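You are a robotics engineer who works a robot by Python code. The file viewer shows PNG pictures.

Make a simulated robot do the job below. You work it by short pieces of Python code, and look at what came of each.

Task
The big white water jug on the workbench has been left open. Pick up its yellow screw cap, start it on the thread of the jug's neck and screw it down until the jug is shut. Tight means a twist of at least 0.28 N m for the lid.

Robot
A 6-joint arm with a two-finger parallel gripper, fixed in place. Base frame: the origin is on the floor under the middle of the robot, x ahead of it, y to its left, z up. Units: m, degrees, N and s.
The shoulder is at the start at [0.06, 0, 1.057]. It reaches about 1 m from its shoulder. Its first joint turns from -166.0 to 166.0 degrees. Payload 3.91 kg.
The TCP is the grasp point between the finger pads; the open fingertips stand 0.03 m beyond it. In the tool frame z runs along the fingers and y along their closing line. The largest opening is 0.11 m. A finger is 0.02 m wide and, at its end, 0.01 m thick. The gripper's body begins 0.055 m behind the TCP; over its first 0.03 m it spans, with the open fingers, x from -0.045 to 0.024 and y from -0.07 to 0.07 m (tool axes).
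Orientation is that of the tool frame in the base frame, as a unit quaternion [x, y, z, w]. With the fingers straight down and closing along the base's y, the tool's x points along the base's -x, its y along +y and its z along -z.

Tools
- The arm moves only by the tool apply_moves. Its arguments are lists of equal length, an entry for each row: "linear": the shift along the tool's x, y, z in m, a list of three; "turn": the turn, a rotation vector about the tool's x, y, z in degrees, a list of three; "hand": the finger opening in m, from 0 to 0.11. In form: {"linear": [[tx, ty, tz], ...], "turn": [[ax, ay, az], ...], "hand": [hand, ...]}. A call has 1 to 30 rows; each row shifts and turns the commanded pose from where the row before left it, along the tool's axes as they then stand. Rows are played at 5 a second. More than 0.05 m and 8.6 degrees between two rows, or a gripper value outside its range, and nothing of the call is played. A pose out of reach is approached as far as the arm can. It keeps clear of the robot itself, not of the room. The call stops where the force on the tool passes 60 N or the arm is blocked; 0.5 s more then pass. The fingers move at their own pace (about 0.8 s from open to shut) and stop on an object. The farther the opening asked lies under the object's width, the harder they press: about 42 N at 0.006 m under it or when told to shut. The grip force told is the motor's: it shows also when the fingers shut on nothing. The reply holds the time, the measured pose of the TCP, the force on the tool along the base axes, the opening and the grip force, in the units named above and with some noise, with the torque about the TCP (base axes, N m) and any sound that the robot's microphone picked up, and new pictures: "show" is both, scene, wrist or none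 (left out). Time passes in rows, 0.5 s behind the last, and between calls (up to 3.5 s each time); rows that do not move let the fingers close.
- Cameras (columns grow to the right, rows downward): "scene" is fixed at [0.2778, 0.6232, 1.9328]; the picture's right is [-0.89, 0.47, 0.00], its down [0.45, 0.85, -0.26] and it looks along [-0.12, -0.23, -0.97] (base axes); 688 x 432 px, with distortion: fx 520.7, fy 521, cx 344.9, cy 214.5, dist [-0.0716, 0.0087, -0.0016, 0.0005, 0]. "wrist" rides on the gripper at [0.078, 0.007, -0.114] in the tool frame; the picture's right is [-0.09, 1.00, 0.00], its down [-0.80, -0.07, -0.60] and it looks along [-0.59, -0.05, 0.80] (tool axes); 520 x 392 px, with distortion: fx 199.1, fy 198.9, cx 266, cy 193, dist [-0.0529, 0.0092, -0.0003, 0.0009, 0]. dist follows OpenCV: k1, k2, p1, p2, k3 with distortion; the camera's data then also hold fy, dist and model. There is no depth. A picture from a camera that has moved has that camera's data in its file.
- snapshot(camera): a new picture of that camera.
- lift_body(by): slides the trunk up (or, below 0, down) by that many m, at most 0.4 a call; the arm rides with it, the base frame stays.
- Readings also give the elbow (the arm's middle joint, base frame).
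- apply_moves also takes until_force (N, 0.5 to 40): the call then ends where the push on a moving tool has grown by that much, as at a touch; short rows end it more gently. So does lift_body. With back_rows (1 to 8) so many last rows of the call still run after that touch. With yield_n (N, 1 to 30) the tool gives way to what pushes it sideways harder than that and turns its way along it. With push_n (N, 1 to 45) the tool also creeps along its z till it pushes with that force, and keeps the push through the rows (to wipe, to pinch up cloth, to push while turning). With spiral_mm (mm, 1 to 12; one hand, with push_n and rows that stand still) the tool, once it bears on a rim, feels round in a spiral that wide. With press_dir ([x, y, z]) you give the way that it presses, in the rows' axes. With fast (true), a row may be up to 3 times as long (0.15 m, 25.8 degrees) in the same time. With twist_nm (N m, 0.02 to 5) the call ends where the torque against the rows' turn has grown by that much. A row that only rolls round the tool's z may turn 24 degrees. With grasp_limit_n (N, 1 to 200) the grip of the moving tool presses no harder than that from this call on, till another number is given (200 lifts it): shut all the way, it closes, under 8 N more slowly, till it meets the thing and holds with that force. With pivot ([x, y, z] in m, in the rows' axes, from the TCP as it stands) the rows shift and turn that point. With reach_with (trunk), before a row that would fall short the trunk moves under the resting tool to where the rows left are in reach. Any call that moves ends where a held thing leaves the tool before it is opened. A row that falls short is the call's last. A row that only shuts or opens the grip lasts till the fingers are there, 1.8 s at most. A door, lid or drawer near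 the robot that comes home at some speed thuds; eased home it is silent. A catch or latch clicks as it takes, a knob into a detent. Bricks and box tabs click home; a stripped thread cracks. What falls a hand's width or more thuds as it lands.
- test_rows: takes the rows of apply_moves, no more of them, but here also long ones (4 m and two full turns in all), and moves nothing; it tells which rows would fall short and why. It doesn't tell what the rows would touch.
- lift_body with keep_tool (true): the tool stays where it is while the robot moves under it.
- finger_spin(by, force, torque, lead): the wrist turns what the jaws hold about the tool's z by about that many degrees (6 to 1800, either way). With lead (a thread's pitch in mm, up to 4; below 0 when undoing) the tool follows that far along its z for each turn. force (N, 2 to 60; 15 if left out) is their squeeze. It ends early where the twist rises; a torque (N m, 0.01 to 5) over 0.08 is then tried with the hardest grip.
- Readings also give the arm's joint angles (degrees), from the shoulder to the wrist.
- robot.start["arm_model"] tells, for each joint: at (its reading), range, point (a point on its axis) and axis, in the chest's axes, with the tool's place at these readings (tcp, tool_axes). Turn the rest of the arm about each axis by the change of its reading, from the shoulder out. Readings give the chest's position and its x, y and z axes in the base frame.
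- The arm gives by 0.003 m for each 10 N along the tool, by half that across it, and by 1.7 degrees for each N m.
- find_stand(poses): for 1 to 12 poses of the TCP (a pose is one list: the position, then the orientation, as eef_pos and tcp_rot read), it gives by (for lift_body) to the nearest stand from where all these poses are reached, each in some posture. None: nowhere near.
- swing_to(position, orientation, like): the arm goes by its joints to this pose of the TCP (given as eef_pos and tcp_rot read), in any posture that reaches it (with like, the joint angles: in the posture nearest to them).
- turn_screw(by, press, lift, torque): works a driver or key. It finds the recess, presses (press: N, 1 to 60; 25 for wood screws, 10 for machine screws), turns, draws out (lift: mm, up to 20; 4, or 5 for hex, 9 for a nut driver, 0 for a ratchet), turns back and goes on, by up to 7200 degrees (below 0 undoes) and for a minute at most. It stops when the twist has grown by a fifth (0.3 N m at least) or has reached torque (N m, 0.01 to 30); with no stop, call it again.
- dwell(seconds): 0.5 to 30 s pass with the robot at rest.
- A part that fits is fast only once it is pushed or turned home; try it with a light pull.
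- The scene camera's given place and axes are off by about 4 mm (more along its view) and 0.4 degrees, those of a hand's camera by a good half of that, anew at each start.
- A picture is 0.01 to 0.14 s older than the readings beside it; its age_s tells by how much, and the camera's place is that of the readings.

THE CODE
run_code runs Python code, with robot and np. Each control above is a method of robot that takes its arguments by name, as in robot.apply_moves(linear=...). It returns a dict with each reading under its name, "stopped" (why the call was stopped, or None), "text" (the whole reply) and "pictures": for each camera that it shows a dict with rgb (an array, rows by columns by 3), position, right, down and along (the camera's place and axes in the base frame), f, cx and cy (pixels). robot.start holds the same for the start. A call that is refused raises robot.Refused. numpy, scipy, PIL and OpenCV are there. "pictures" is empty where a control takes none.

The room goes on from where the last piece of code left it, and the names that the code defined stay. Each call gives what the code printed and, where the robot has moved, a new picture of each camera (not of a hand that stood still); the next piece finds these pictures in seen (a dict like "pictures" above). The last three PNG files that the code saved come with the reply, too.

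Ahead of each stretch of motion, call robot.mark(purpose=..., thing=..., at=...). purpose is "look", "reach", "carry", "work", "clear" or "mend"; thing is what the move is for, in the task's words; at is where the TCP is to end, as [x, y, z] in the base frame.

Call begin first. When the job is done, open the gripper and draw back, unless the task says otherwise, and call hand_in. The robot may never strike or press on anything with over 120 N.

Request:
begin()

```text
The code runs in /workdir/runs/start0.
time_s: 0.0
eef_pos: [-0.0212, 0.3586, 1.3286]
tcp_rot: [-0.001, 1.0, 0.0, 0.001]
force: [0.7, 0.0, -0.3]
ft_torque: [-0.02, 0.01, 0.02]
width: 0.1099
grasp_force: 0.0
joint angles: [-112.9, 6.6, 0.0, 68.5, 0.0, 104.8, 112.9]
elbow: [0.0598, -0.0012, 1.4876]
trunk travel left (down, up): [-0.472, 0.068]
chest position: [-0.0004, 0.0008, 1.0574]
chest axes: [[1.0, 0.0, 0.0008], [0.0, 1.0, -0.0008], [-0.0008, 0.0008, 1.0]]
at 0 s; pictures: scene, wrist
```

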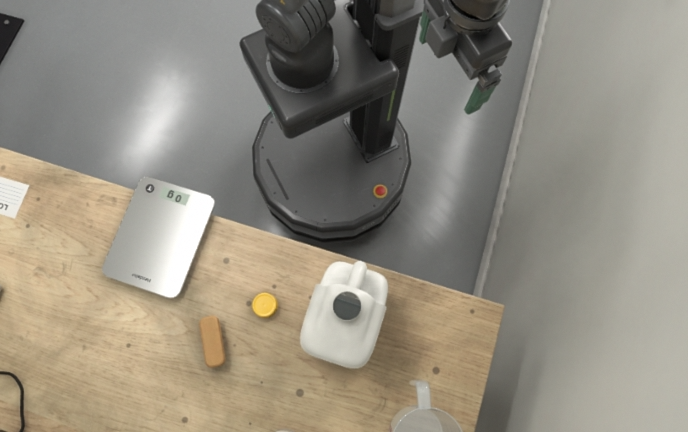

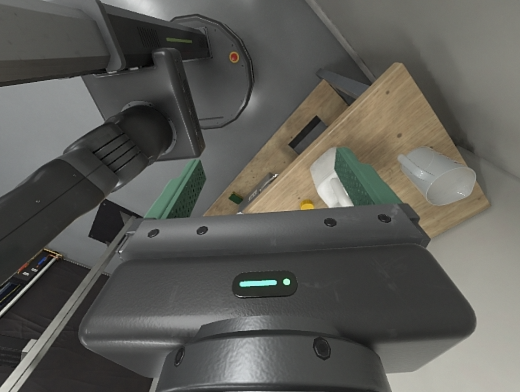

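```python
import cv2, numpy as np
from PIL import Image
s=robot.start
for k,v in s.items():
    if k=='pictures':
        for c,p in v.items():
            print(c,{kk:(vv if kk!='rgb' else vv.shape) for kk,vv in p.items()})
    else: print(k,v)
im=s['pictures']['scene']['rgb']
Image.fromarray(im[230:400,220:420]).resize((1200,1020),Image.BICUBIC).save('a.png')
im=s['pictures']['wrist']['rgb']
Image.fromarray(im).resize((1560,1176),Image.BICUBIC).save('b.png')
```

```text
stopped None
text time_s: 0.0
eef_pos: [-0.0212, 0.3586, 1.3286]
tcp_rot: [-0.001, 1.0, 0.0, 0.001]
force: [0.7, 0.0, -0.3]
ft_torque: [-0.02, 0.01, 0.02]
width: 0.1099
grasp_force: 0.0
joint angles: [-112.9, 6.6, 0.0, 68.5, 0.0, 104.8, 112.9]
elbow: [0.0598, -0.0012, 1.4876]
trunk travel left (down, up): [-0.472, 0.068]
chest position: [-0.0004, 0.0008, 1.0574]
chest axes: [[1.0, 0.0, 0.0008], [0.0, 1.0, -0.0008], [-0.0008, 0.0008, 1.0]]
time_s 0.0
eef_pos [-0.0212, 0.3586, 1.3286]
tcp_rot [-0.001, 1.0, 0.0, 0.001]
force [0.7, 0.0, -0.3]
ft_torque [-0.02, 0.01, 0.02]
width 0.1099
grasp_force 0.0
joint angles [-112.9, 6.6, 0.0, 68.5, 0.0, 104.8, 112.9]
elbow [0.0598, -0.0012, 1.4876]
trunk travel left (down, up) [-0.472, 0.068]
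chest position [-0.0004, 0.0008, 1.0574]
chest axes [[1.0, 0.0, 0.0008], [0.0, 1.0, -0.0008], [-0.0008, 0.0008, 1.0]]
scene {'position': array([0.2778, 0.6232, 1.9328]), 'right': array([-0.8851,  0.4654,  0.    ]), 'down': array([ 0.4493,  0.8545, -0.2605]), 'along': array([-0.1212, -0.2306, -0.9655]), 'f': 520.7, 'cx': 344.9, 'cy': 214.5, 'fy': 521.0, 'dist': array([-0.0716,  0.0087, -0.0016,  0.0005,  0.    ]), 'model': 'radial', 'age_s': 0.033, 'rgb': (432, 688, 3)}
wrist {'position': array([-0.0985,  0.3644,  1.4438]), 'right': array([ 8.720e-02,  9.962e-01, -6.000e-04]), 'down': array([ 0.8004, -0.0697,  0.5954]), 'along': array([ 0.5931, -0.0524, -0.8034]), 'f': 199.1, 'cx': 266.0, 'cy': 193.0, 'fy': 198.9, 'dist': array([-0.0529,  0.0092, -0.0003,  0.0009,  0.    ]), 'model': 'radial', 'age_s': 0.033, 'rgb': (392, 520, 3)}
arm_model {'at': [-112.88, 6.61, 0.0, 68.54, 0.0, 104.84, 112.88], 'range': [[-164.0, 164.0], [-84.0, 118.0], [0.0, 0.0], [2.0, 152.0], [-164.0, 164.0], [-115.0, 115.0], [-172.0, 172.0]], 'point': [[0.0607, -0.0007, -0.1799], [0.0608, -0.0009, 0.0001], [0.0551, 0.0127, 0.1282], [0.0612, -0.0014, 0.433], [0.0129, 0.1131, 0.4143], [-0.0191, 0.3563, 0.4772], [-0.0191, 0.3564, 0.4072]], 'axis': [[-0.0008, 0.0008, -1.0], [-0.9213, -0.3888, 0.0004], [0.0, 0.0, 0.0], [-0.9213, -0.3888, 0.0004], [-0.3756, 0.8904, 0.2572], [-0.9213, -0.3888, 0.0003], [-0.0007, 0.0008, -1.0]], 'slides': [False, False, False, False, False, False, False], 'tcp': [-0.0192, 0.3565, 0.2722], 'tool_axes': [[-1.0, -0.0001, 0.0007], [-0.0001, 1.0, 0.0008], [-0.0007, 0.0008, -1.0]]}
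at 0 s; pictures: a.png, b.png
```

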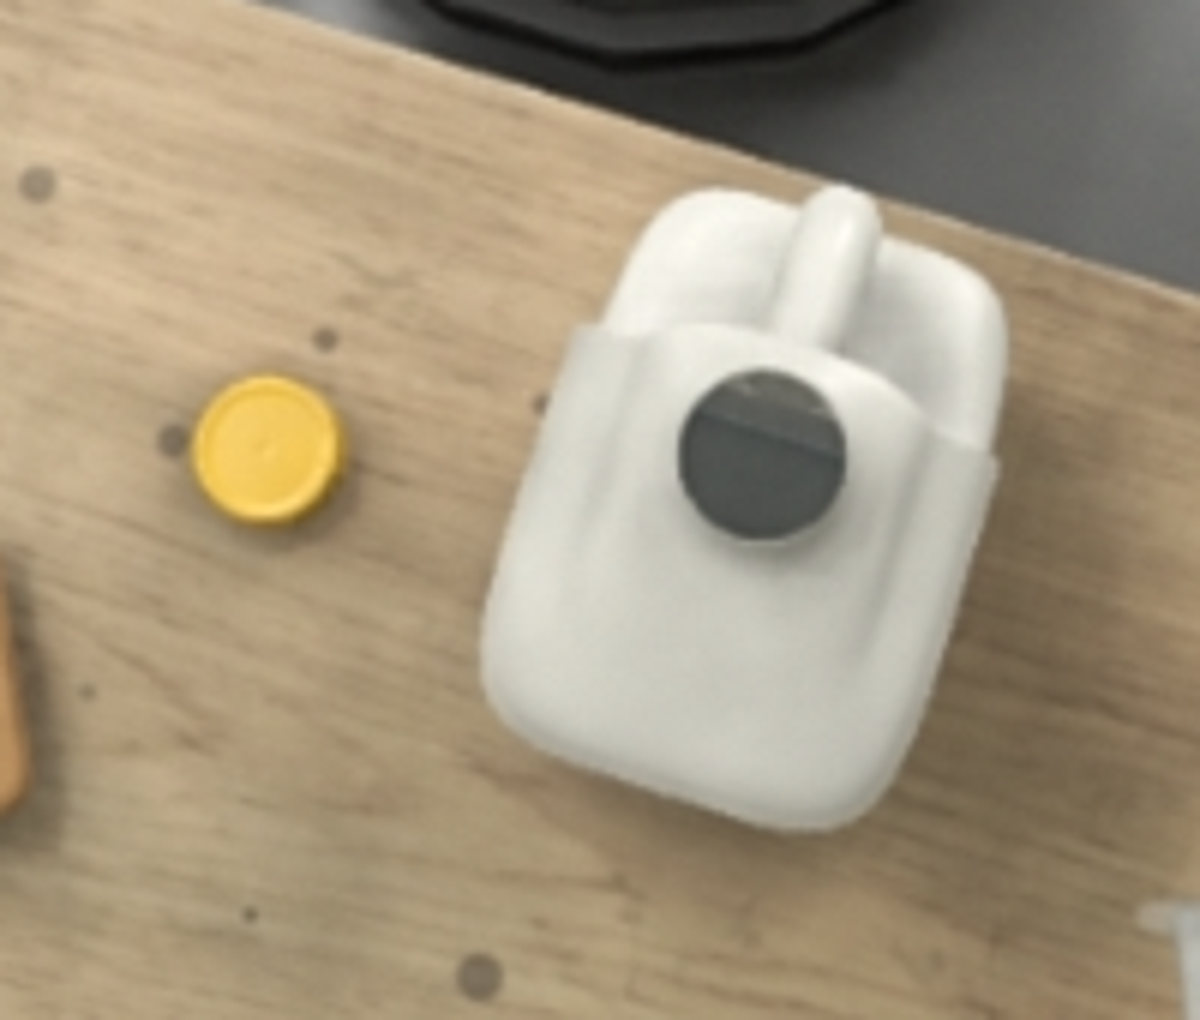

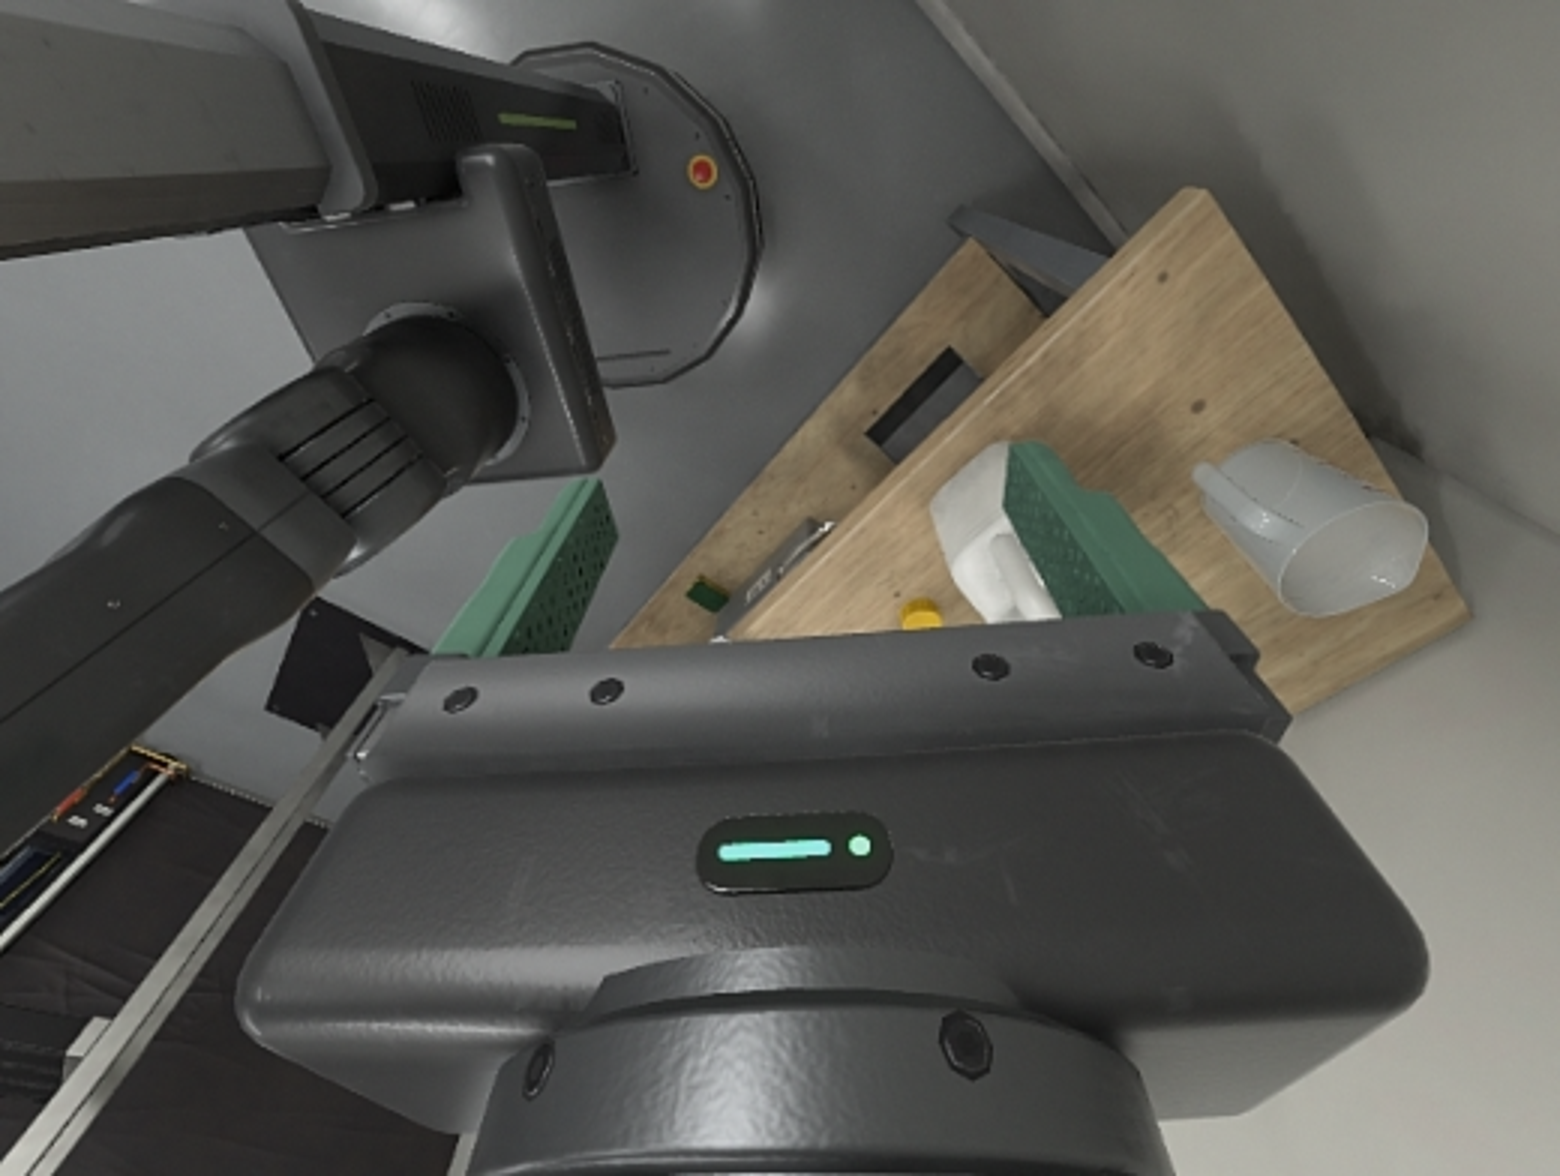

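```python
from scipy.spatial.transform import Rotation as R
def K(p): return np.array([[p['f'],0,p['cx']],[0,p.get('fy',p['f']),p['cy']],[0,0,1]])
def Rc(p): return np.array([p['right'],p['down'],p['along']]).T
def ray(p,u,v):
    xy=cv2.undistortPointsIter(np.array([[[u,v]]],float),K(p),np.array(p['dist']),None,None,(3,100,1e-10))[0,0]
    d=Rc(p)@np.array([xy[0],xy[1],1]); return np.array(p['position']),d/np.linalg.norm(d)
def proj(p,X):
    X=np.atleast_2d(X); c=(X-np.array(p['position']))@np.linalg.inv(Rc(p)).T
    return cv2.projectPoints(c.reshape(-1,1,3),np.zeros(3),np.zeros(3),K(p),np.array(p['dist']))[0].reshape(-1,2)
def onz(p,u,v,z):
    o,d=ray(p,u,v); return o+d*(z-o[2])/d[2]
def tri(*rs):
    A=np.zeros((3,3));b=np.zeros(3)
    for o,d in rs:
        M=np.eye(3)-np.outer(d,d);A+=M;b+=M@o
    X=np.linalg.solve(A,b)
    return X,[np.linalg.norm(np.cross(X-o,d)) for o,d in rs]
S0=s['pictures']['scene'];W0=s['pictures']['wrist']
def up(x,k): return (x+0.5)/k-0.5
for n,a,b in [('corner',(503,305),(1205,188)),('k1',(436,370.5),(1198,406)),('k2',(473,311),(1162,276)),('cap',(220+up(266,6),230+up(449,6)),(922,620))]:
    print(n,tri(ray(S0,*a),ray(W0,up(b[0],3),up(b[1],3))))
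def crop(p,x0,y0,x1,y1,k,name):
    Image.fromarray(p['rgb'][y0:y1,x0:x1]).resize(((x1-x0)*k,(y1-y0)*k),Image.BICUBIC).save(name)
sn=[robot.snapshot(camera='scene')['pictures']['scene'] for i in range(8)]
Sa=dict(S0);Sa['rgb']=np.mean([x['rgb'] for x in sn],0).round().astype(np.uint8)
crop(Sa,290,250,400,380,9,'a.png')
crop(Sa,400,280,520,432,6,'b.png')
crop(W0,270,130,390,230,9,'c.png')
```

```text
corner (array([-0.04841434,  0.68802469,  0.88295227]), [np.float64(0.0008811387944204326), np.float64(0.0008811387944205815)])
k1 (array([0.13601709, 0.73340227, 0.88696348]), [np.float64(1.4846646464991805e-06), np.float64(1.4846646464487496e-06)])
k2 (array([0.01416501, 0.66807008, 0.88742203]), [np.float64(0.0011020970698483047), np.float64(0.0011020970698483214)])
cap (array([0.37362407, 0.46743021, 0.90317141]), [np.float64(0.0024178138530402122), np.float64(0.002417813853040158)])
at 0 s; pictures: a.png, b.png, c.png
```

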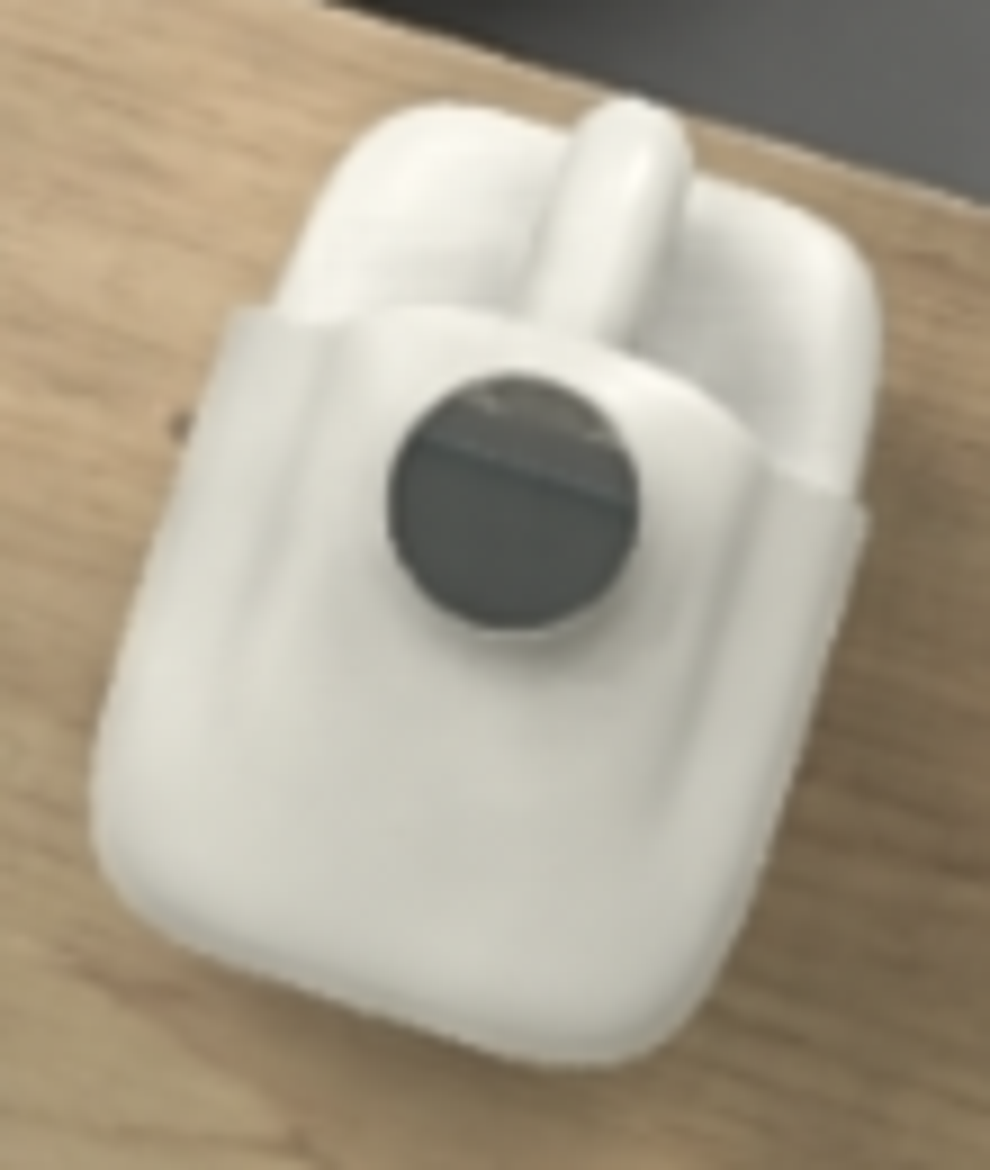

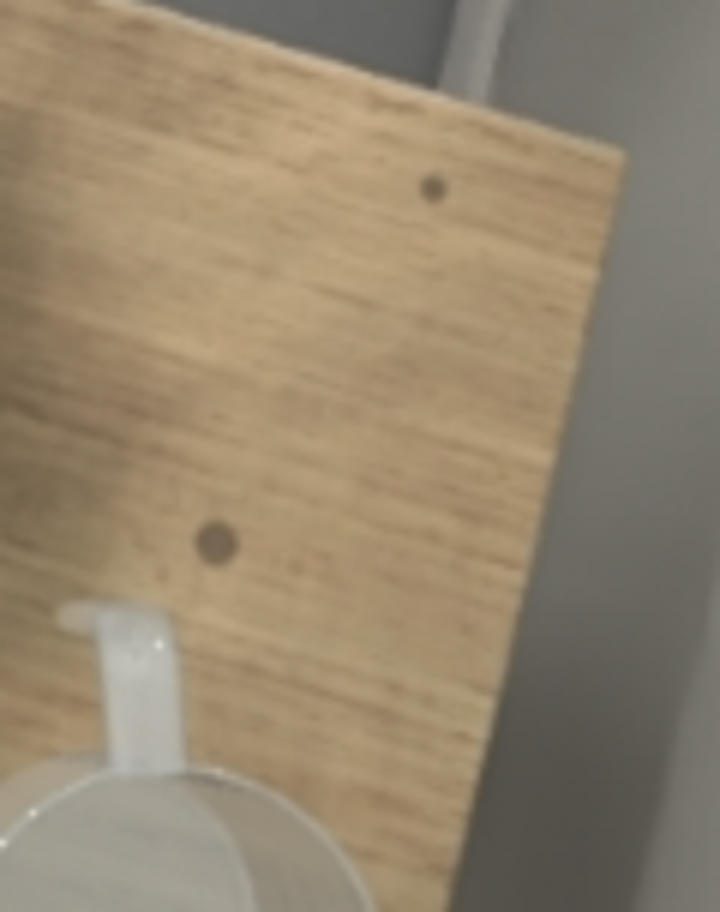

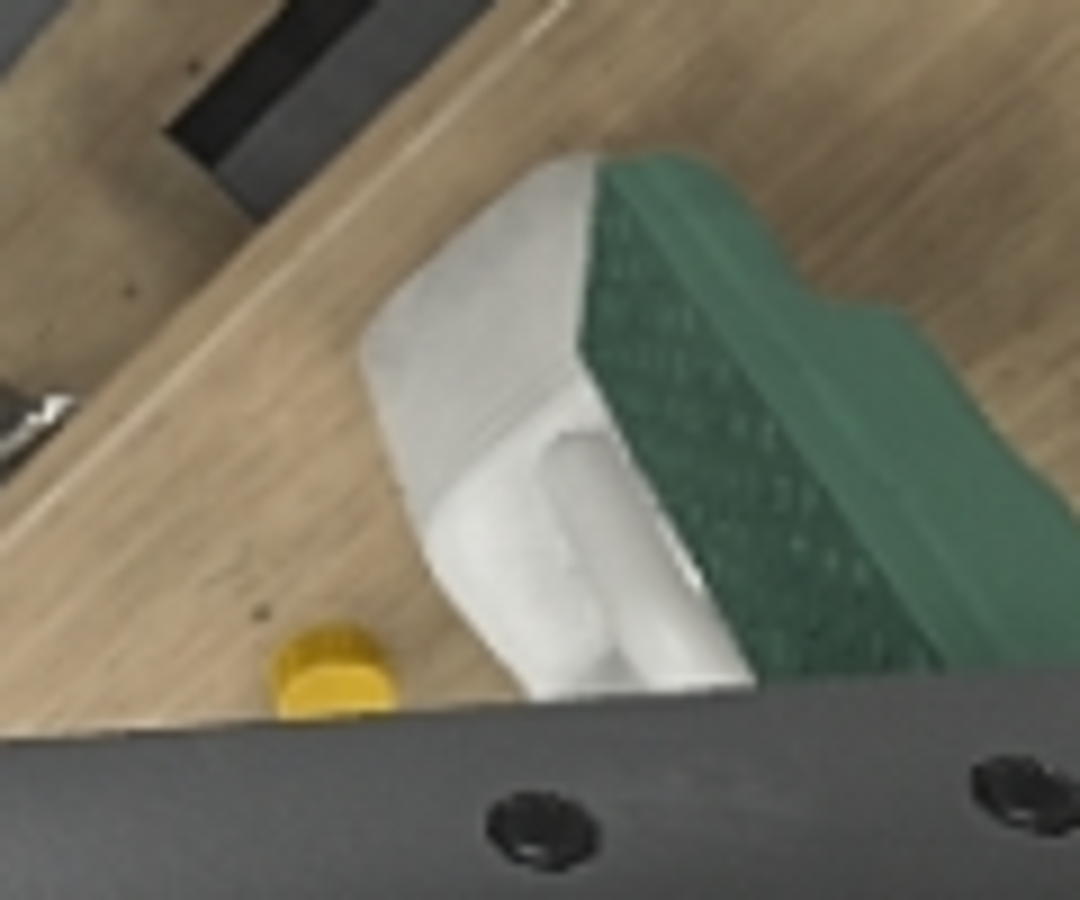

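```python
for z in (1.10,1.15,1.2):
    c=onz(S0,290+up(513,9),250+up(501,9),z); e=onz(S0,290+up(639,9),250+up(501,9),z)
    print('neck',z,c.round(4),2*np.linalg.norm(c-e))
for z in (0.887,1.03):
  for n,(a,b) in dict(l1=(232,312),l2=(92,800),r1=(868,515),r2=(715,990),h=(640,100),top=(430,105)).items():
    print(z,n,onz(S0,290+up(a,9),250+up(b,9),z).round(3))
print('jug foot corner',onz(W0,270+up(362,9),130+up(345,9),0.895).round(3))
print('cap',onz(S0,220+up(266,6),230+up(449,6),0.907))
print('eraser',onz(S0,218,317,0.9),onz(S0,225,362,0.9))
print('edge',onz(S0,503,305,0.887),onz(S0,0,148,0.887))
R0=R.from_quat([0,1,0,0])
def Ryaw(a): return R.from_euler('z',a,degrees=True)*R0
def yaw_of(r):
    x=R.from_quat(r['tcp_rot']).apply([-1,0,0]); return np.degrees(np.arctan2(x[1],x[0]))
def rows(p0,r0,poses):
    L=[];T=[];p=np.array(p0,float);r=r0
    for q,rr in poses:
        L.append(r.inv().apply(np.array(q)-p).tolist());T.append((r.inv()*rr).as_rotvec(degrees=True).tolist());p=np.array(q);r=rr
    return L,T
def bez(P,t):
    P=[np.array(x,float) for x in P]
    while len(P)>1: P=[(1-t)*a+t*b for a,b in zip(P[:-1],P[1:])]
    return P[0]
def camat(p,r):
    r0=R.from_quat(s['tcp_rot']);d=dict(W0)
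    d['position']=np.array(p)+r.apply(r0.inv().apply(W0['position']-np.array(s['eef_pos'])))
    for k in('right','down','along'): d[k]=r.apply(r0.inv().apply(W0[k]))
    return d
c=camat([0.23,0.475,1.29],Ryaw(75))
print(proj(c,[[0.24,0.56,z] for z in(1.1,1.15,1.2)]))
p0=np.array(s['eef_pos'])
ts=np.array([.06,.16,.27,.38,.49,.6,.71,.82,.93,1])
poses=[(p0+(np.array([0.23,0.475,1.29])-p0)*t,Ryaw(75*t)) for t in ts]
L,T=rows(p0,R.from_quat(s['tcp_rot']),poses+[([0.374,0.467,1.15],Ryaw(135)),([0.374,0.467,0.92],Ryaw(135)),([0.374,0.467,1.2],Ryaw(170)),([0.24,0.56,1.2],Ryaw(235))])
print(robot.test_rows(linear=L,turn=T,hand=[0.11]*len(L))['text'])
```

```text
neck 1.1 [0.2403 0.5574 1.1   ] 0.044417976038564476
neck 1.15 [0.2425 0.5614 1.15  ] 0.04175119073365555
neck 1.2 [0.2448 0.5653 1.2   ] 0.03908440542874645
0.887 l1 [0.267 0.474 0.887]
0.887 l2 [0.342 0.555 0.887]
0.887 r1 [0.163 0.58  0.887]
0.887 r2 [0.241 0.654 0.887]
0.887 h [0.163 0.474 0.887]
0.887 top [0.206 0.453 0.887]
1.03 l1 [0.268 0.495 1.03 ]
1.03 l2 [0.334 0.565 1.03 ]
1.03 r1 [0.178 0.586 1.03 ]
1.03 r2 [0.246 0.65  1.03 ]
1.03 h [0.179 0.495 1.03 ]
1.03 top [0.216 0.477 1.03 ]
jug foot corner [0.221 0.474 0.895]
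cap [0.37427688 0.46578029 0.907     ]
eraser [0.46609567 0.44515163 0.9       ] [0.48986422 0.52963239 0.9       ]
edge [-0.04641339  0.68724476  0.887     ] [ 0.75660204 -0.11976316  0.887     ]
[[278.26480629 162.61905457]
 [279.88770572 178.15396709]
 [282.0035562  198.51971681]]
every row is in reach
at 0 s; pictures: scene, wrist
```

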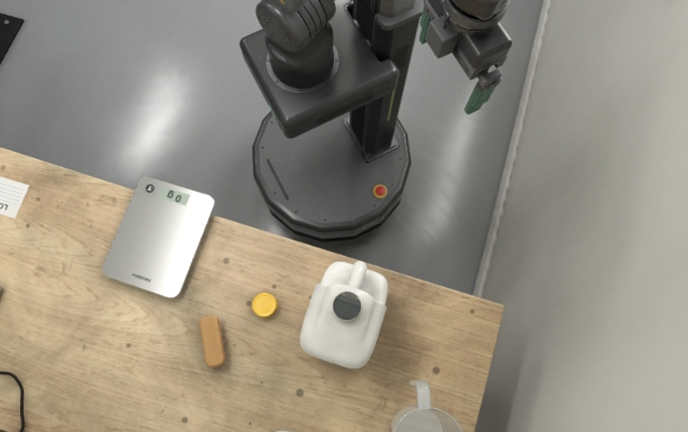

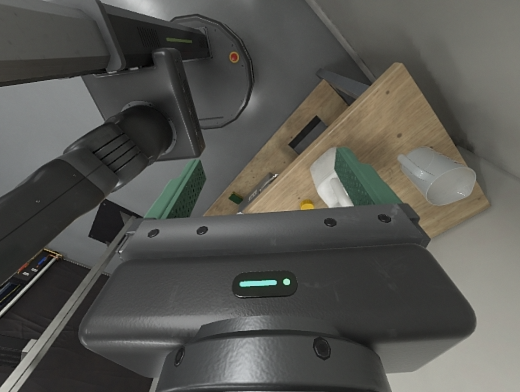

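```python
robot.mark(purpose='reach',thing='yellow screw cap',at=[0.374,0.466,0.92])
poses=[(p0+(np.array([0.235,0.47,1.28])-p0)*t,Ryaw(75*t)) for t in ts]
L,T=rows(p0,R.from_quat(s['tcp_rot']),poses)
r1=robot.apply_moves(linear=L,turn=T,hand=[0.11]*len(L),show='wrist')
print(r1['text'])
def avg(cam,n=6):
    sn=[robot.snapshot(camera=cam)['pictures'][cam] for i in range(n)]
    a=dict(sn[-1]);a['rgb']=np.mean([x['rgb'] for x in sn],0).round().astype(np.uint8)
    for k in('position','right','down','along'): a[k]=np.mean([x[k] for x in sn],0)
    return a
```

```text
time_s: 2.5
eef_pos: [0.2372, 0.4682, 1.2795]
tcp_rot: [-0.609, 0.793, -0.003, -0.003]
force: [-0.3, -1.0, -0.3]
ft_torque: [0.01, 0.0, -0.02]
width: 0.1099
grasp_force: 0.1
joint angles: [-76.7, 24.5, 0.0, 54.9, 0.0, 100.8, 1.7]
elbow: [0.0928, 0.1294, 1.4681]
joints allow a turn about the tool's z of: [170.0, -170.0]
trunk travel left (down, up): [-0.472, 0.068]
chest position: [-0.0006, 0.0022, 1.0562]
chest axes: [[1.0, 0.0, 0.0002], [0.0, 1.0, -0.0014], [-0.0002, 0.0014, 1.0]]
at 3 s; pictures: scene, wrist
```

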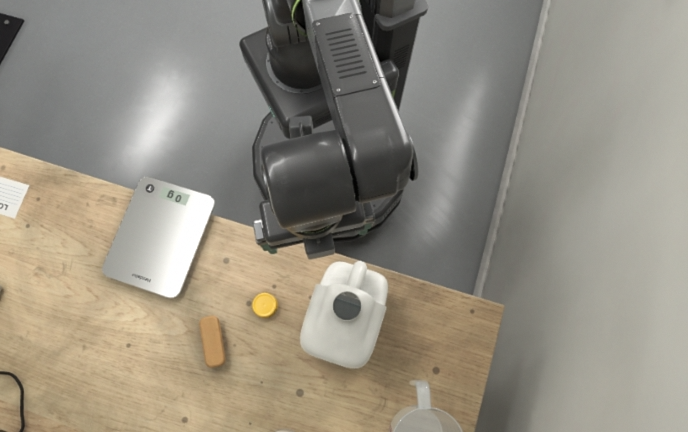

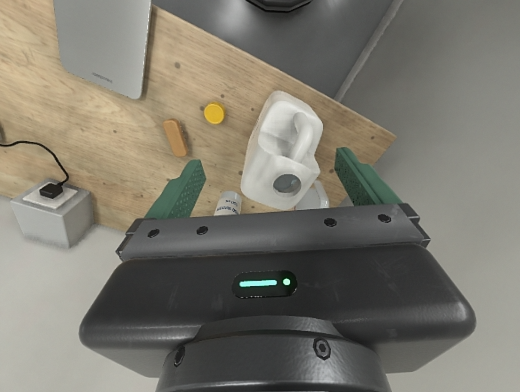

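```python
W1=avg('wrist',8)
print({k:v for k,v in W1.items() if k!='rgb'})
crop(W1,230,80,340,215,9,'a.png')
crop(W1,194,93,234,133,20,'b.png')
crop(W1,262,158,312,208,20,'c.png')
print(robot.snapshot(camera='wrist')['text'])
```

```text
{'position': array([0.209 , 0.3958, 1.3952]), 'right': array([-0.9394,  0.3429, -0.0016]), 'down': array([0.2762, 0.7597, 0.5887]), 'along': array([ 0.2031,  0.5526, -0.8083]), 'f': 199.1, 'cx': 266.0, 'cy': 193.0, 'fy': 198.9, 'dist': array([-0.0529,  0.0092, -0.0003,  0.0009,  0.    ]), 'model': 'radial', 'age_s': 0.021}
taken
at 3 s; pictures: a.png, b.png, c.png
```

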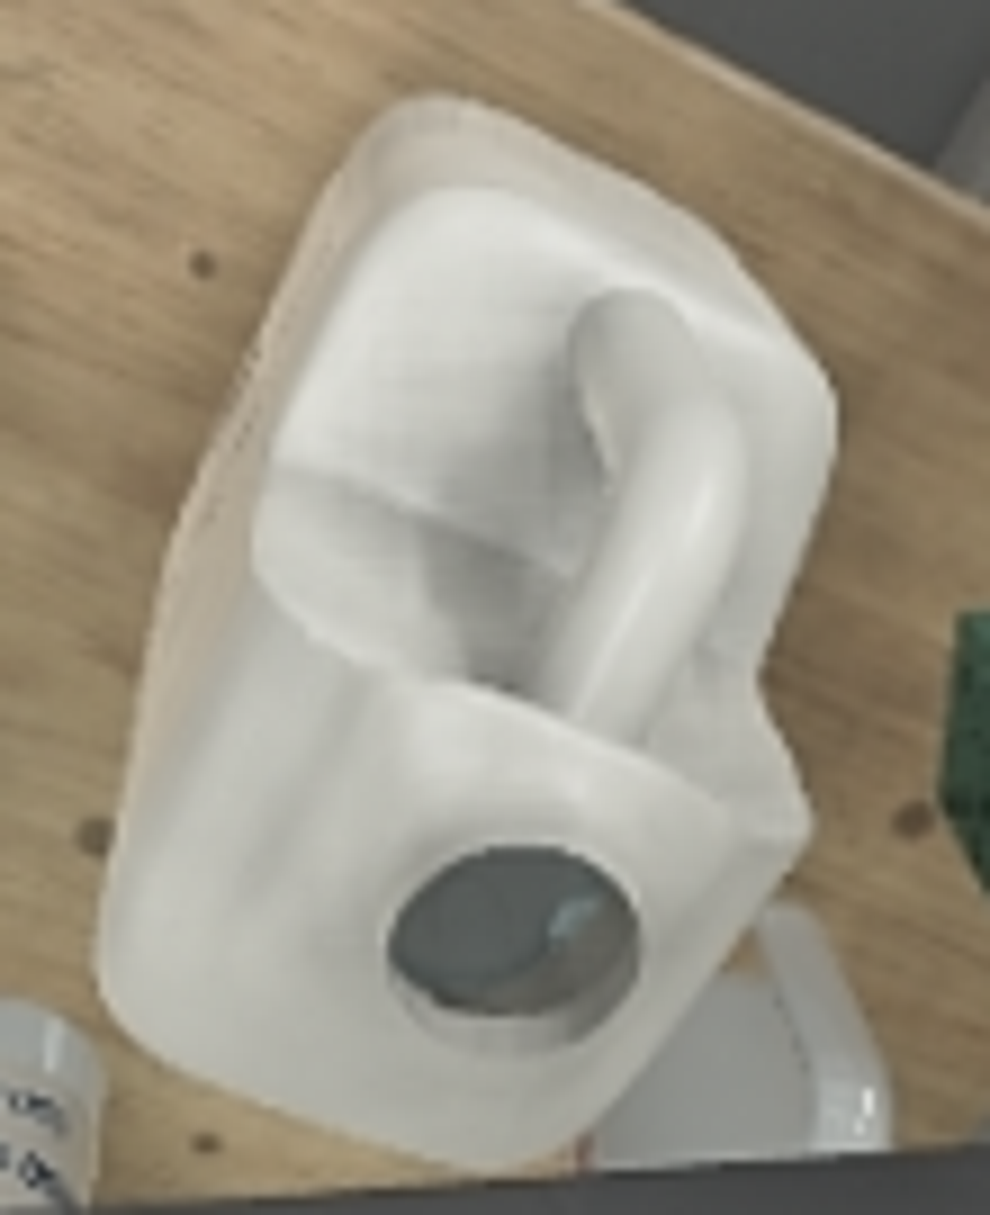

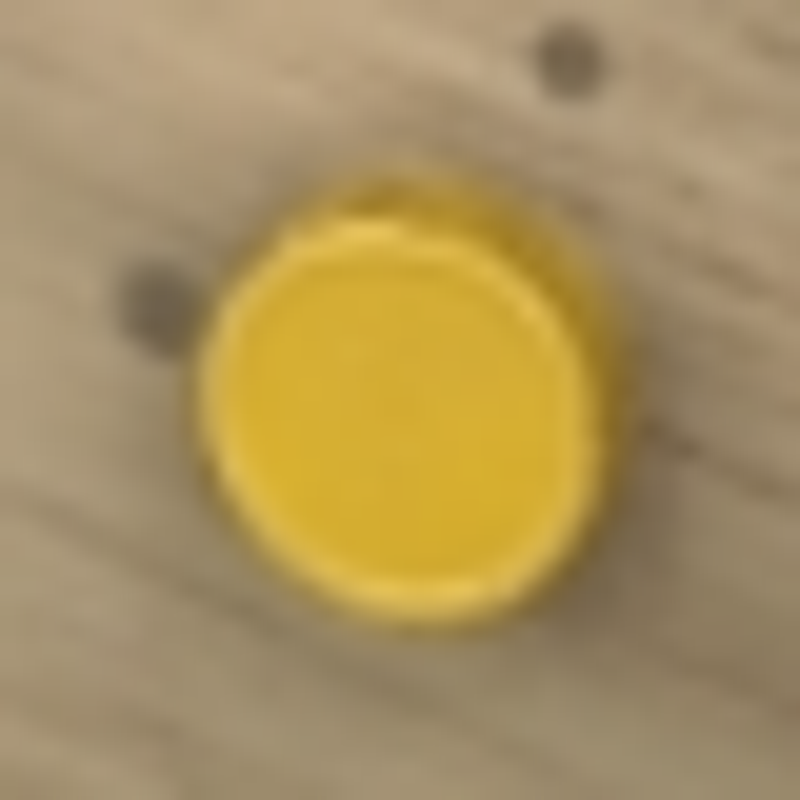

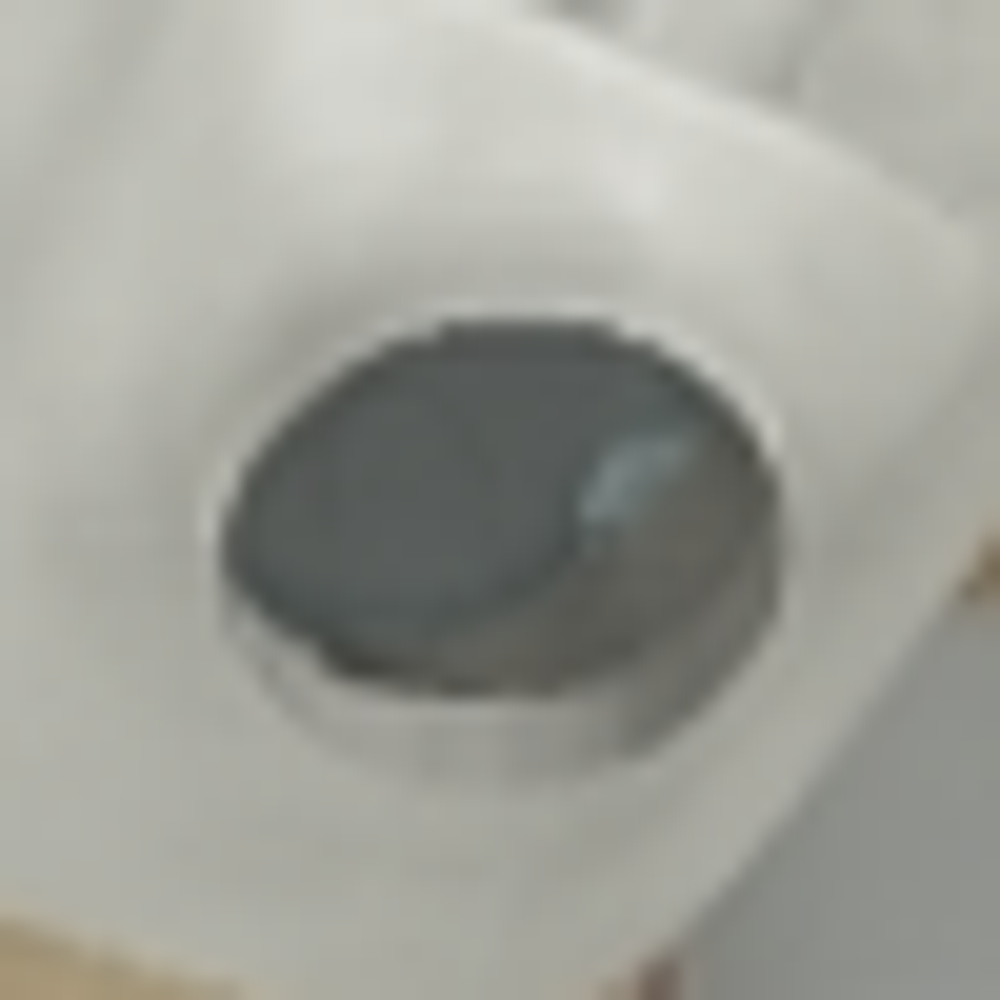

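```python
def sa(a,b): return (220+up(a,6),230+up(b,6))
neckS=(290+up(513,9),250+up(501,9))
neck1=(262+up(503,20),158+up(555,20))
X,e=tri(ray(S0,*neckS),ray(W1,*neck1));print('neck',X,e)
for z in (1.12,1.13,1.14,1.15):
    print(z,onz(W1,*neck1,z).round(4),np.linalg.norm(onz(W1,262+up(222,20),158+up(555,20),z)-onz(W1,262+up(785,20),158+up(555,20),z)),np.linalg.norm(onz(W1,262+up(503,20),158+up(318,20),z)-onz(W1,262+up(503,20),158+up(792,20),z)))
cap1=(194+up(400,20),93+up(418,20))
print('cap',tri(ray(S0,*sa(266,447)),ray(W1,*cap1)),onz(W1,*cap1,0.905),onz(S0,*sa(266,447),0.905))
for n,a,b in [('ka',sa(325,339),(194+up(570,20),93+up(62,20))),('kb',sa(174,439),(194+up(160,20),93+up(308,20))),('kc',sa(479,976),(230+up(97,9),80+up(836,9))),('k1',(400+up(216,6),280+up(543,6)),(230+up(912,9),80+up(820,9)))]:
    print(n,tri(ray(S0,*a),ray(W1,*b)),onz(S0,*a,0.887).round(4),onz(W1,*b,0.887).round(4))
print('ka ww',tri(ray(W0,270+up(262,9),130+up(612,9)),ray(W1,194+up(570,20),93+up(62,20))))
print('k1 ww',tri(ray(W0,up(1198,3),up(406,3)),ray(W1,230+up(912,9),80+up(820,9))))
print('shoulder l',tri(ray(S0,290+up(232,9),250+up(312,9)),ray(W1,230+up(255,9),80+up(570,9))))
print('shoulder r',tri(ray(S0,290+up(868,9),250+up(515,9)),ray(W1,230+up(808,9),80+up(835,9))))
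print('top edge',tri(ray(S0,290+up(580,9),250+up(335,9)),ray(W1,230+up(600,9),80+up(732,9))))
```

```text
neck [0.23983174 0.56169402 1.14746266] [np.float64(0.0026522353431259636), np.float64(0.0026522353431259436)]
1.12 [0.2404 0.5807 1.12  ] 0.046862894547572906 0.04765918007949201
1.13 [0.2392 0.574  1.13  ] 0.04516002773988493 0.0459273784777663
1.14 [0.2381 0.5673 1.14  ] 0.04345716093219704 0.04419557687604058
1.15 [0.237  0.5606 1.15  ] 0.04175429412450897 0.042463775274314865
cap (array([0.37216447, 0.46634357, 0.90320192]), [np.float64(0.0027520825256893786), np.float64(0.002752082525689333)]) [0.36928263 0.46767613 0.905     ] [0.37418313 0.46488684 0.905     ]
ka (array([0.34049845, 0.43981212, 0.88241147]), [np.float64(0.00301917631178361), np.float64(0.003019176311783725)]) [0.3427 0.4388 0.887 ] [0.3368 0.4411 0.887 ]
kb (array([0.40035077, 0.44685471, 0.88283174]), [np.float64(0.00291773167622738), np.float64(0.0029177316762271587)]) [0.402  0.4455 0.887 ] [0.3965 0.4483 0.887 ]
kc (array([0.38614896, 0.64748082, 0.88356156]), [np.float64(0.003231553866737859), np.float64(0.0032315538667378905)]) [0.3887 0.646  0.887 ] [0.382  0.6471 0.887 ]
k1 (array([0.13315301, 0.73232698, 0.88640285]), [np.float64(0.0030870506240853663), np.float64(0.003087050624085427)]) [0.1363 0.7323 0.887 ] [0.1301 0.7321 0.887 ]
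ka ww (array([0.33407968, 0.44015264, 0.8978134 ]), [np.float64(2.026019040713278e-05), np.float64(2.0260190407115912e-05)])
k1 ww (array([0.13163967, 0.72607072, 0.89706199]), [np.float64(0.0005340706496618549), np.float64(0.0005340706496616259)])
shoulder l (array([0.26616239, 0.50453738, 1.09214552]), [np.float64(0.0029498008307230266), np.float64(0.0029498008307232383)])
shoulder r (array([0.18409329, 0.58870128, 1.0981459 ]), [np.float64(0.001793156341903411), np.float64(0.0017931563419034354)])
top edge (array([0.21576994, 0.53982418, 1.12436039]), [np.float64(0.0021392389331940116), np.float64(0.002139238933193986)])
at 3 s; pictures: none, as the robot has not moved
```

```python
S1=avg('scene',6)
tcp=np.array(r1['eef_pos']);az=np.radians(76.7)
am=s['arm_model']
def fk(q,chest,axes=np.eye(3)):
    pts=[np.array(p) for p in am['point']];ax=[np.array(a) for a in am['axis']];t=np.array(am['tcp'])
    for i in range(7):
        if np.linalg.norm(ax[i])==0: continue
        r=R.from_rotvec(ax[i]*np.radians(q[i]-am['at'][i]))
        for j in range(i+1,7): pts[j]=pts[i]+r.apply(pts[j]-pts[i]);ax[j]=r.apply(ax[j])
        t=pts[i]+r.apply(t-pts[i])
    return [p+chest for p in pts],ax,t+chest
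pts,ax,t=fk(r1['joint angles'],np.array(r1['chest position']))
print(np.round(pts,4),np.round(ax,3),t)
x0,y0,x1,y1,k=230,0,450,280,5
im=cv2.resize(S1['rgb'][y0:y1,x0:x1],None,fx=k,fy=k,interpolation=cv2.INTER_CUBIC)
im=(255*(im/255.)**0.7).astype(np.uint8)
for d in np.arange(-0.06,0.121,0.02):
    u=proj(S1,pts[5]+ax[5]*d)[0];c=(int((u[0]-x0+.5)*k),int((u[1]-y0+.5)*k))
    cv2.circle(im,c,3,(255,0,0),-1);cv2.putText(im,'%d'%round(d*100),c,0,0.6,(255,255,0),1)
Image.fromarray(im).save('a.png')
```

```text
[[6.0100e-02 1.5000e-03 8.7630e-01]
 [6.0200e-02 1.3000e-03 1.0563e+00]
 [7.2600e-02 5.3300e-02 1.1737e+00]
 [9.1100e-02 1.3030e-01 1.4684e+00]
 [1.1920e-01 2.4950e-01 1.4405e+00]
 [2.3790e-01 4.6860e-01 1.4855e+00]
 [2.3790e-01 4.6840e-01 1.4155e+00]] [[-0.001  0.001 -1.   ]
 [-0.973  0.23   0.001]
 [ 0.     0.     0.   ]
 [-0.973  0.23   0.001]
 [ 0.226  0.956  0.184]
 [-0.973  0.23   0.001]
 [-0.002 -0.003 -1.   ]] [0.23767239 0.46805114 1.2805419 ]
at 3 s; pictures: a.png
```

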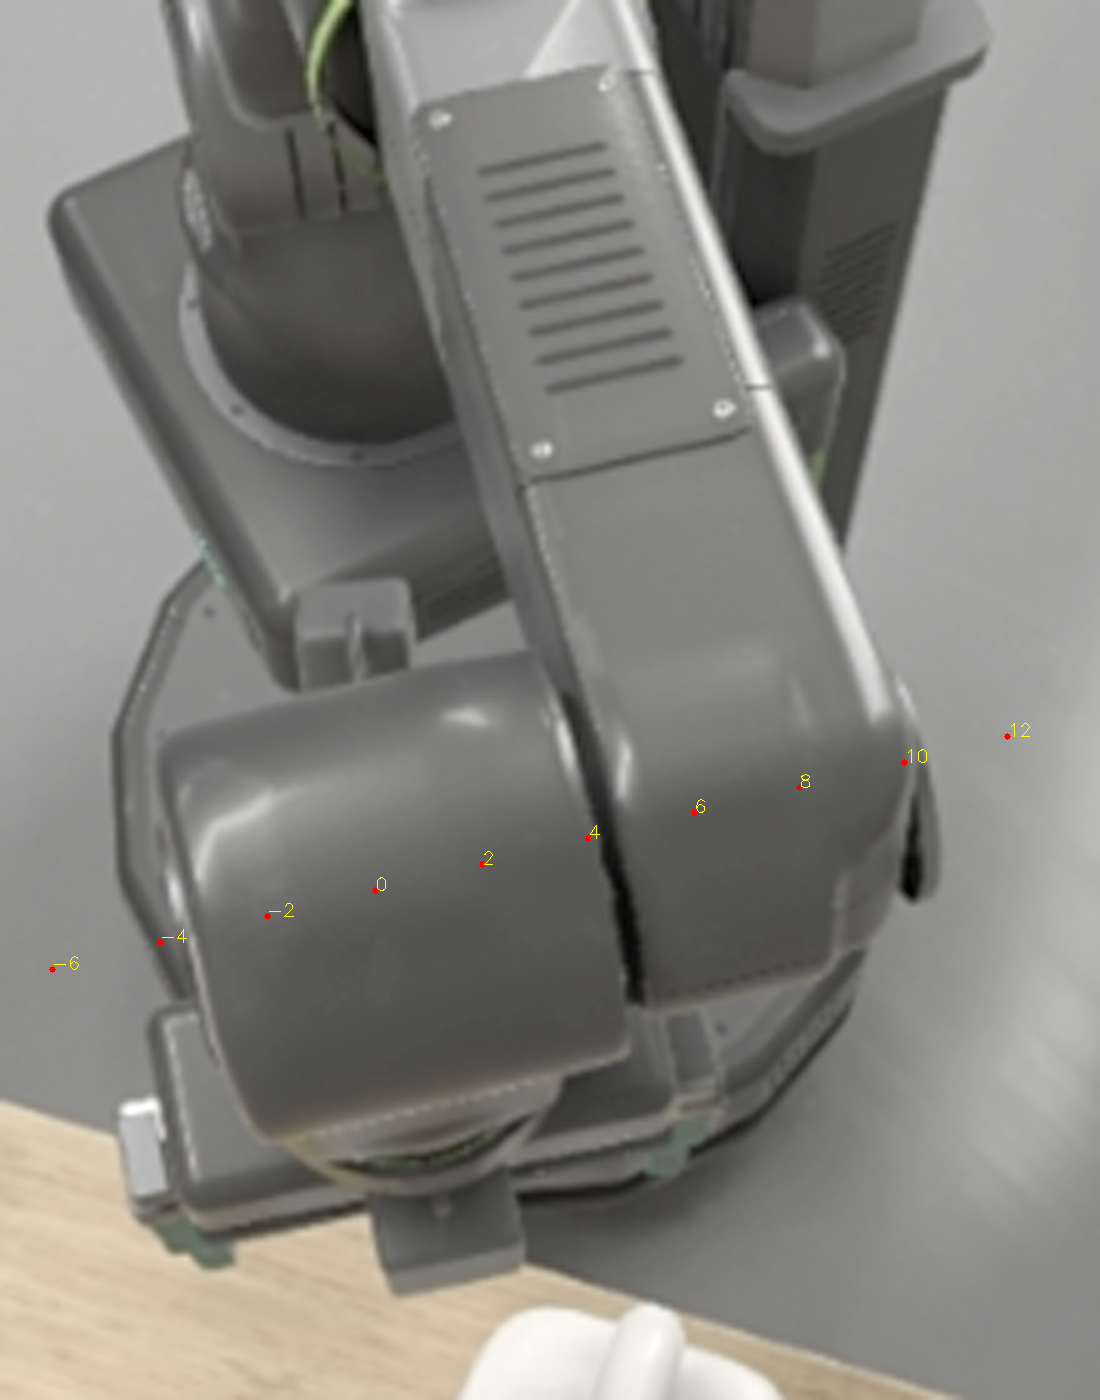

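```python
def go(r,poses,hand,**kw):
    L,T=rows(r['eef_pos'],R.from_quat(r['tcp_rot']),poses)
    h=list(hand) if hasattr(hand,'__len__') else [hand]*len(L)
    out=robot.apply_moves(linear=L,turn=T,hand=h,**kw);print(out['text']);return out
def ease(n):
    v=np.ones(n);v[0]=v[-1]=0.4
    if n>4: v[1]=v[-2]=0.8
    return np.cumsum(v)/v.sum()
P=[r1['eef_pos'],[0.37,0.467,1.26],[0.378,0.461,1.18],[0.376,0.462,0.985]]
tt=ease(14)
poses=[(bez(P,t),Ryaw(75+60*min(1,t/0.68))) for t in tt]
L,T=rows(r1['eef_pos'],R.from_quat(r1['tcp_rot']),poses);print(np.linalg.norm(L,axis=1).round(3),np.linalg.norm(T,axis=1).round(1))
robot.mark(purpose='reach',thing='yellow screw cap',at=[0.370,0.467,0.925])
r2=go(r1,poses,0.075)
W2=avg('wrist',8);S2=avg('scene',6)
crop(W2,170,70,370,220,6,'a.png')
crop(S2,220,200,420,380,6,'b.png')
```

```text
[0.013 0.023 0.026 0.023 0.022 0.022 0.023 0.026 0.029 0.032 0.036 0.04
 0.035 0.019] [2.8 5.7 7.1 7.1 7.1 7.1 7.1 7.1 7.1 1.7 0.  0.  0.  0. ]
time_s: 6.6
eef_pos: [0.3747, 0.4648, 0.9876]
tcp_rot: [0.923, -0.384, -0.003, -0.003]
force: [-0.6, -0.2, -0.2]
ft_torque: [-0.02, 0.03, 0.04]
width: 0.0749
grasp_force: 0.1
joint angles: [-62.4, 43.2, 0.0, 74.4, 0.4, 61.9, -72.6]
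elbow: [0.1807, 0.2282, 1.4041]
joints allow a turn about the tool's z of: [240.0, -100.0]
trunk travel left (down, up): [-0.472, 0.068]
chest position: [0.0007, 0.0014, 1.057]
chest axes: [[1.0, 0.0, -0.0005], [0.0, 1.0, -0.0018], [0.0005, 0.0018, 1.0]]
at 7 s; pictures: scene, wrist, a.png, b.png
```

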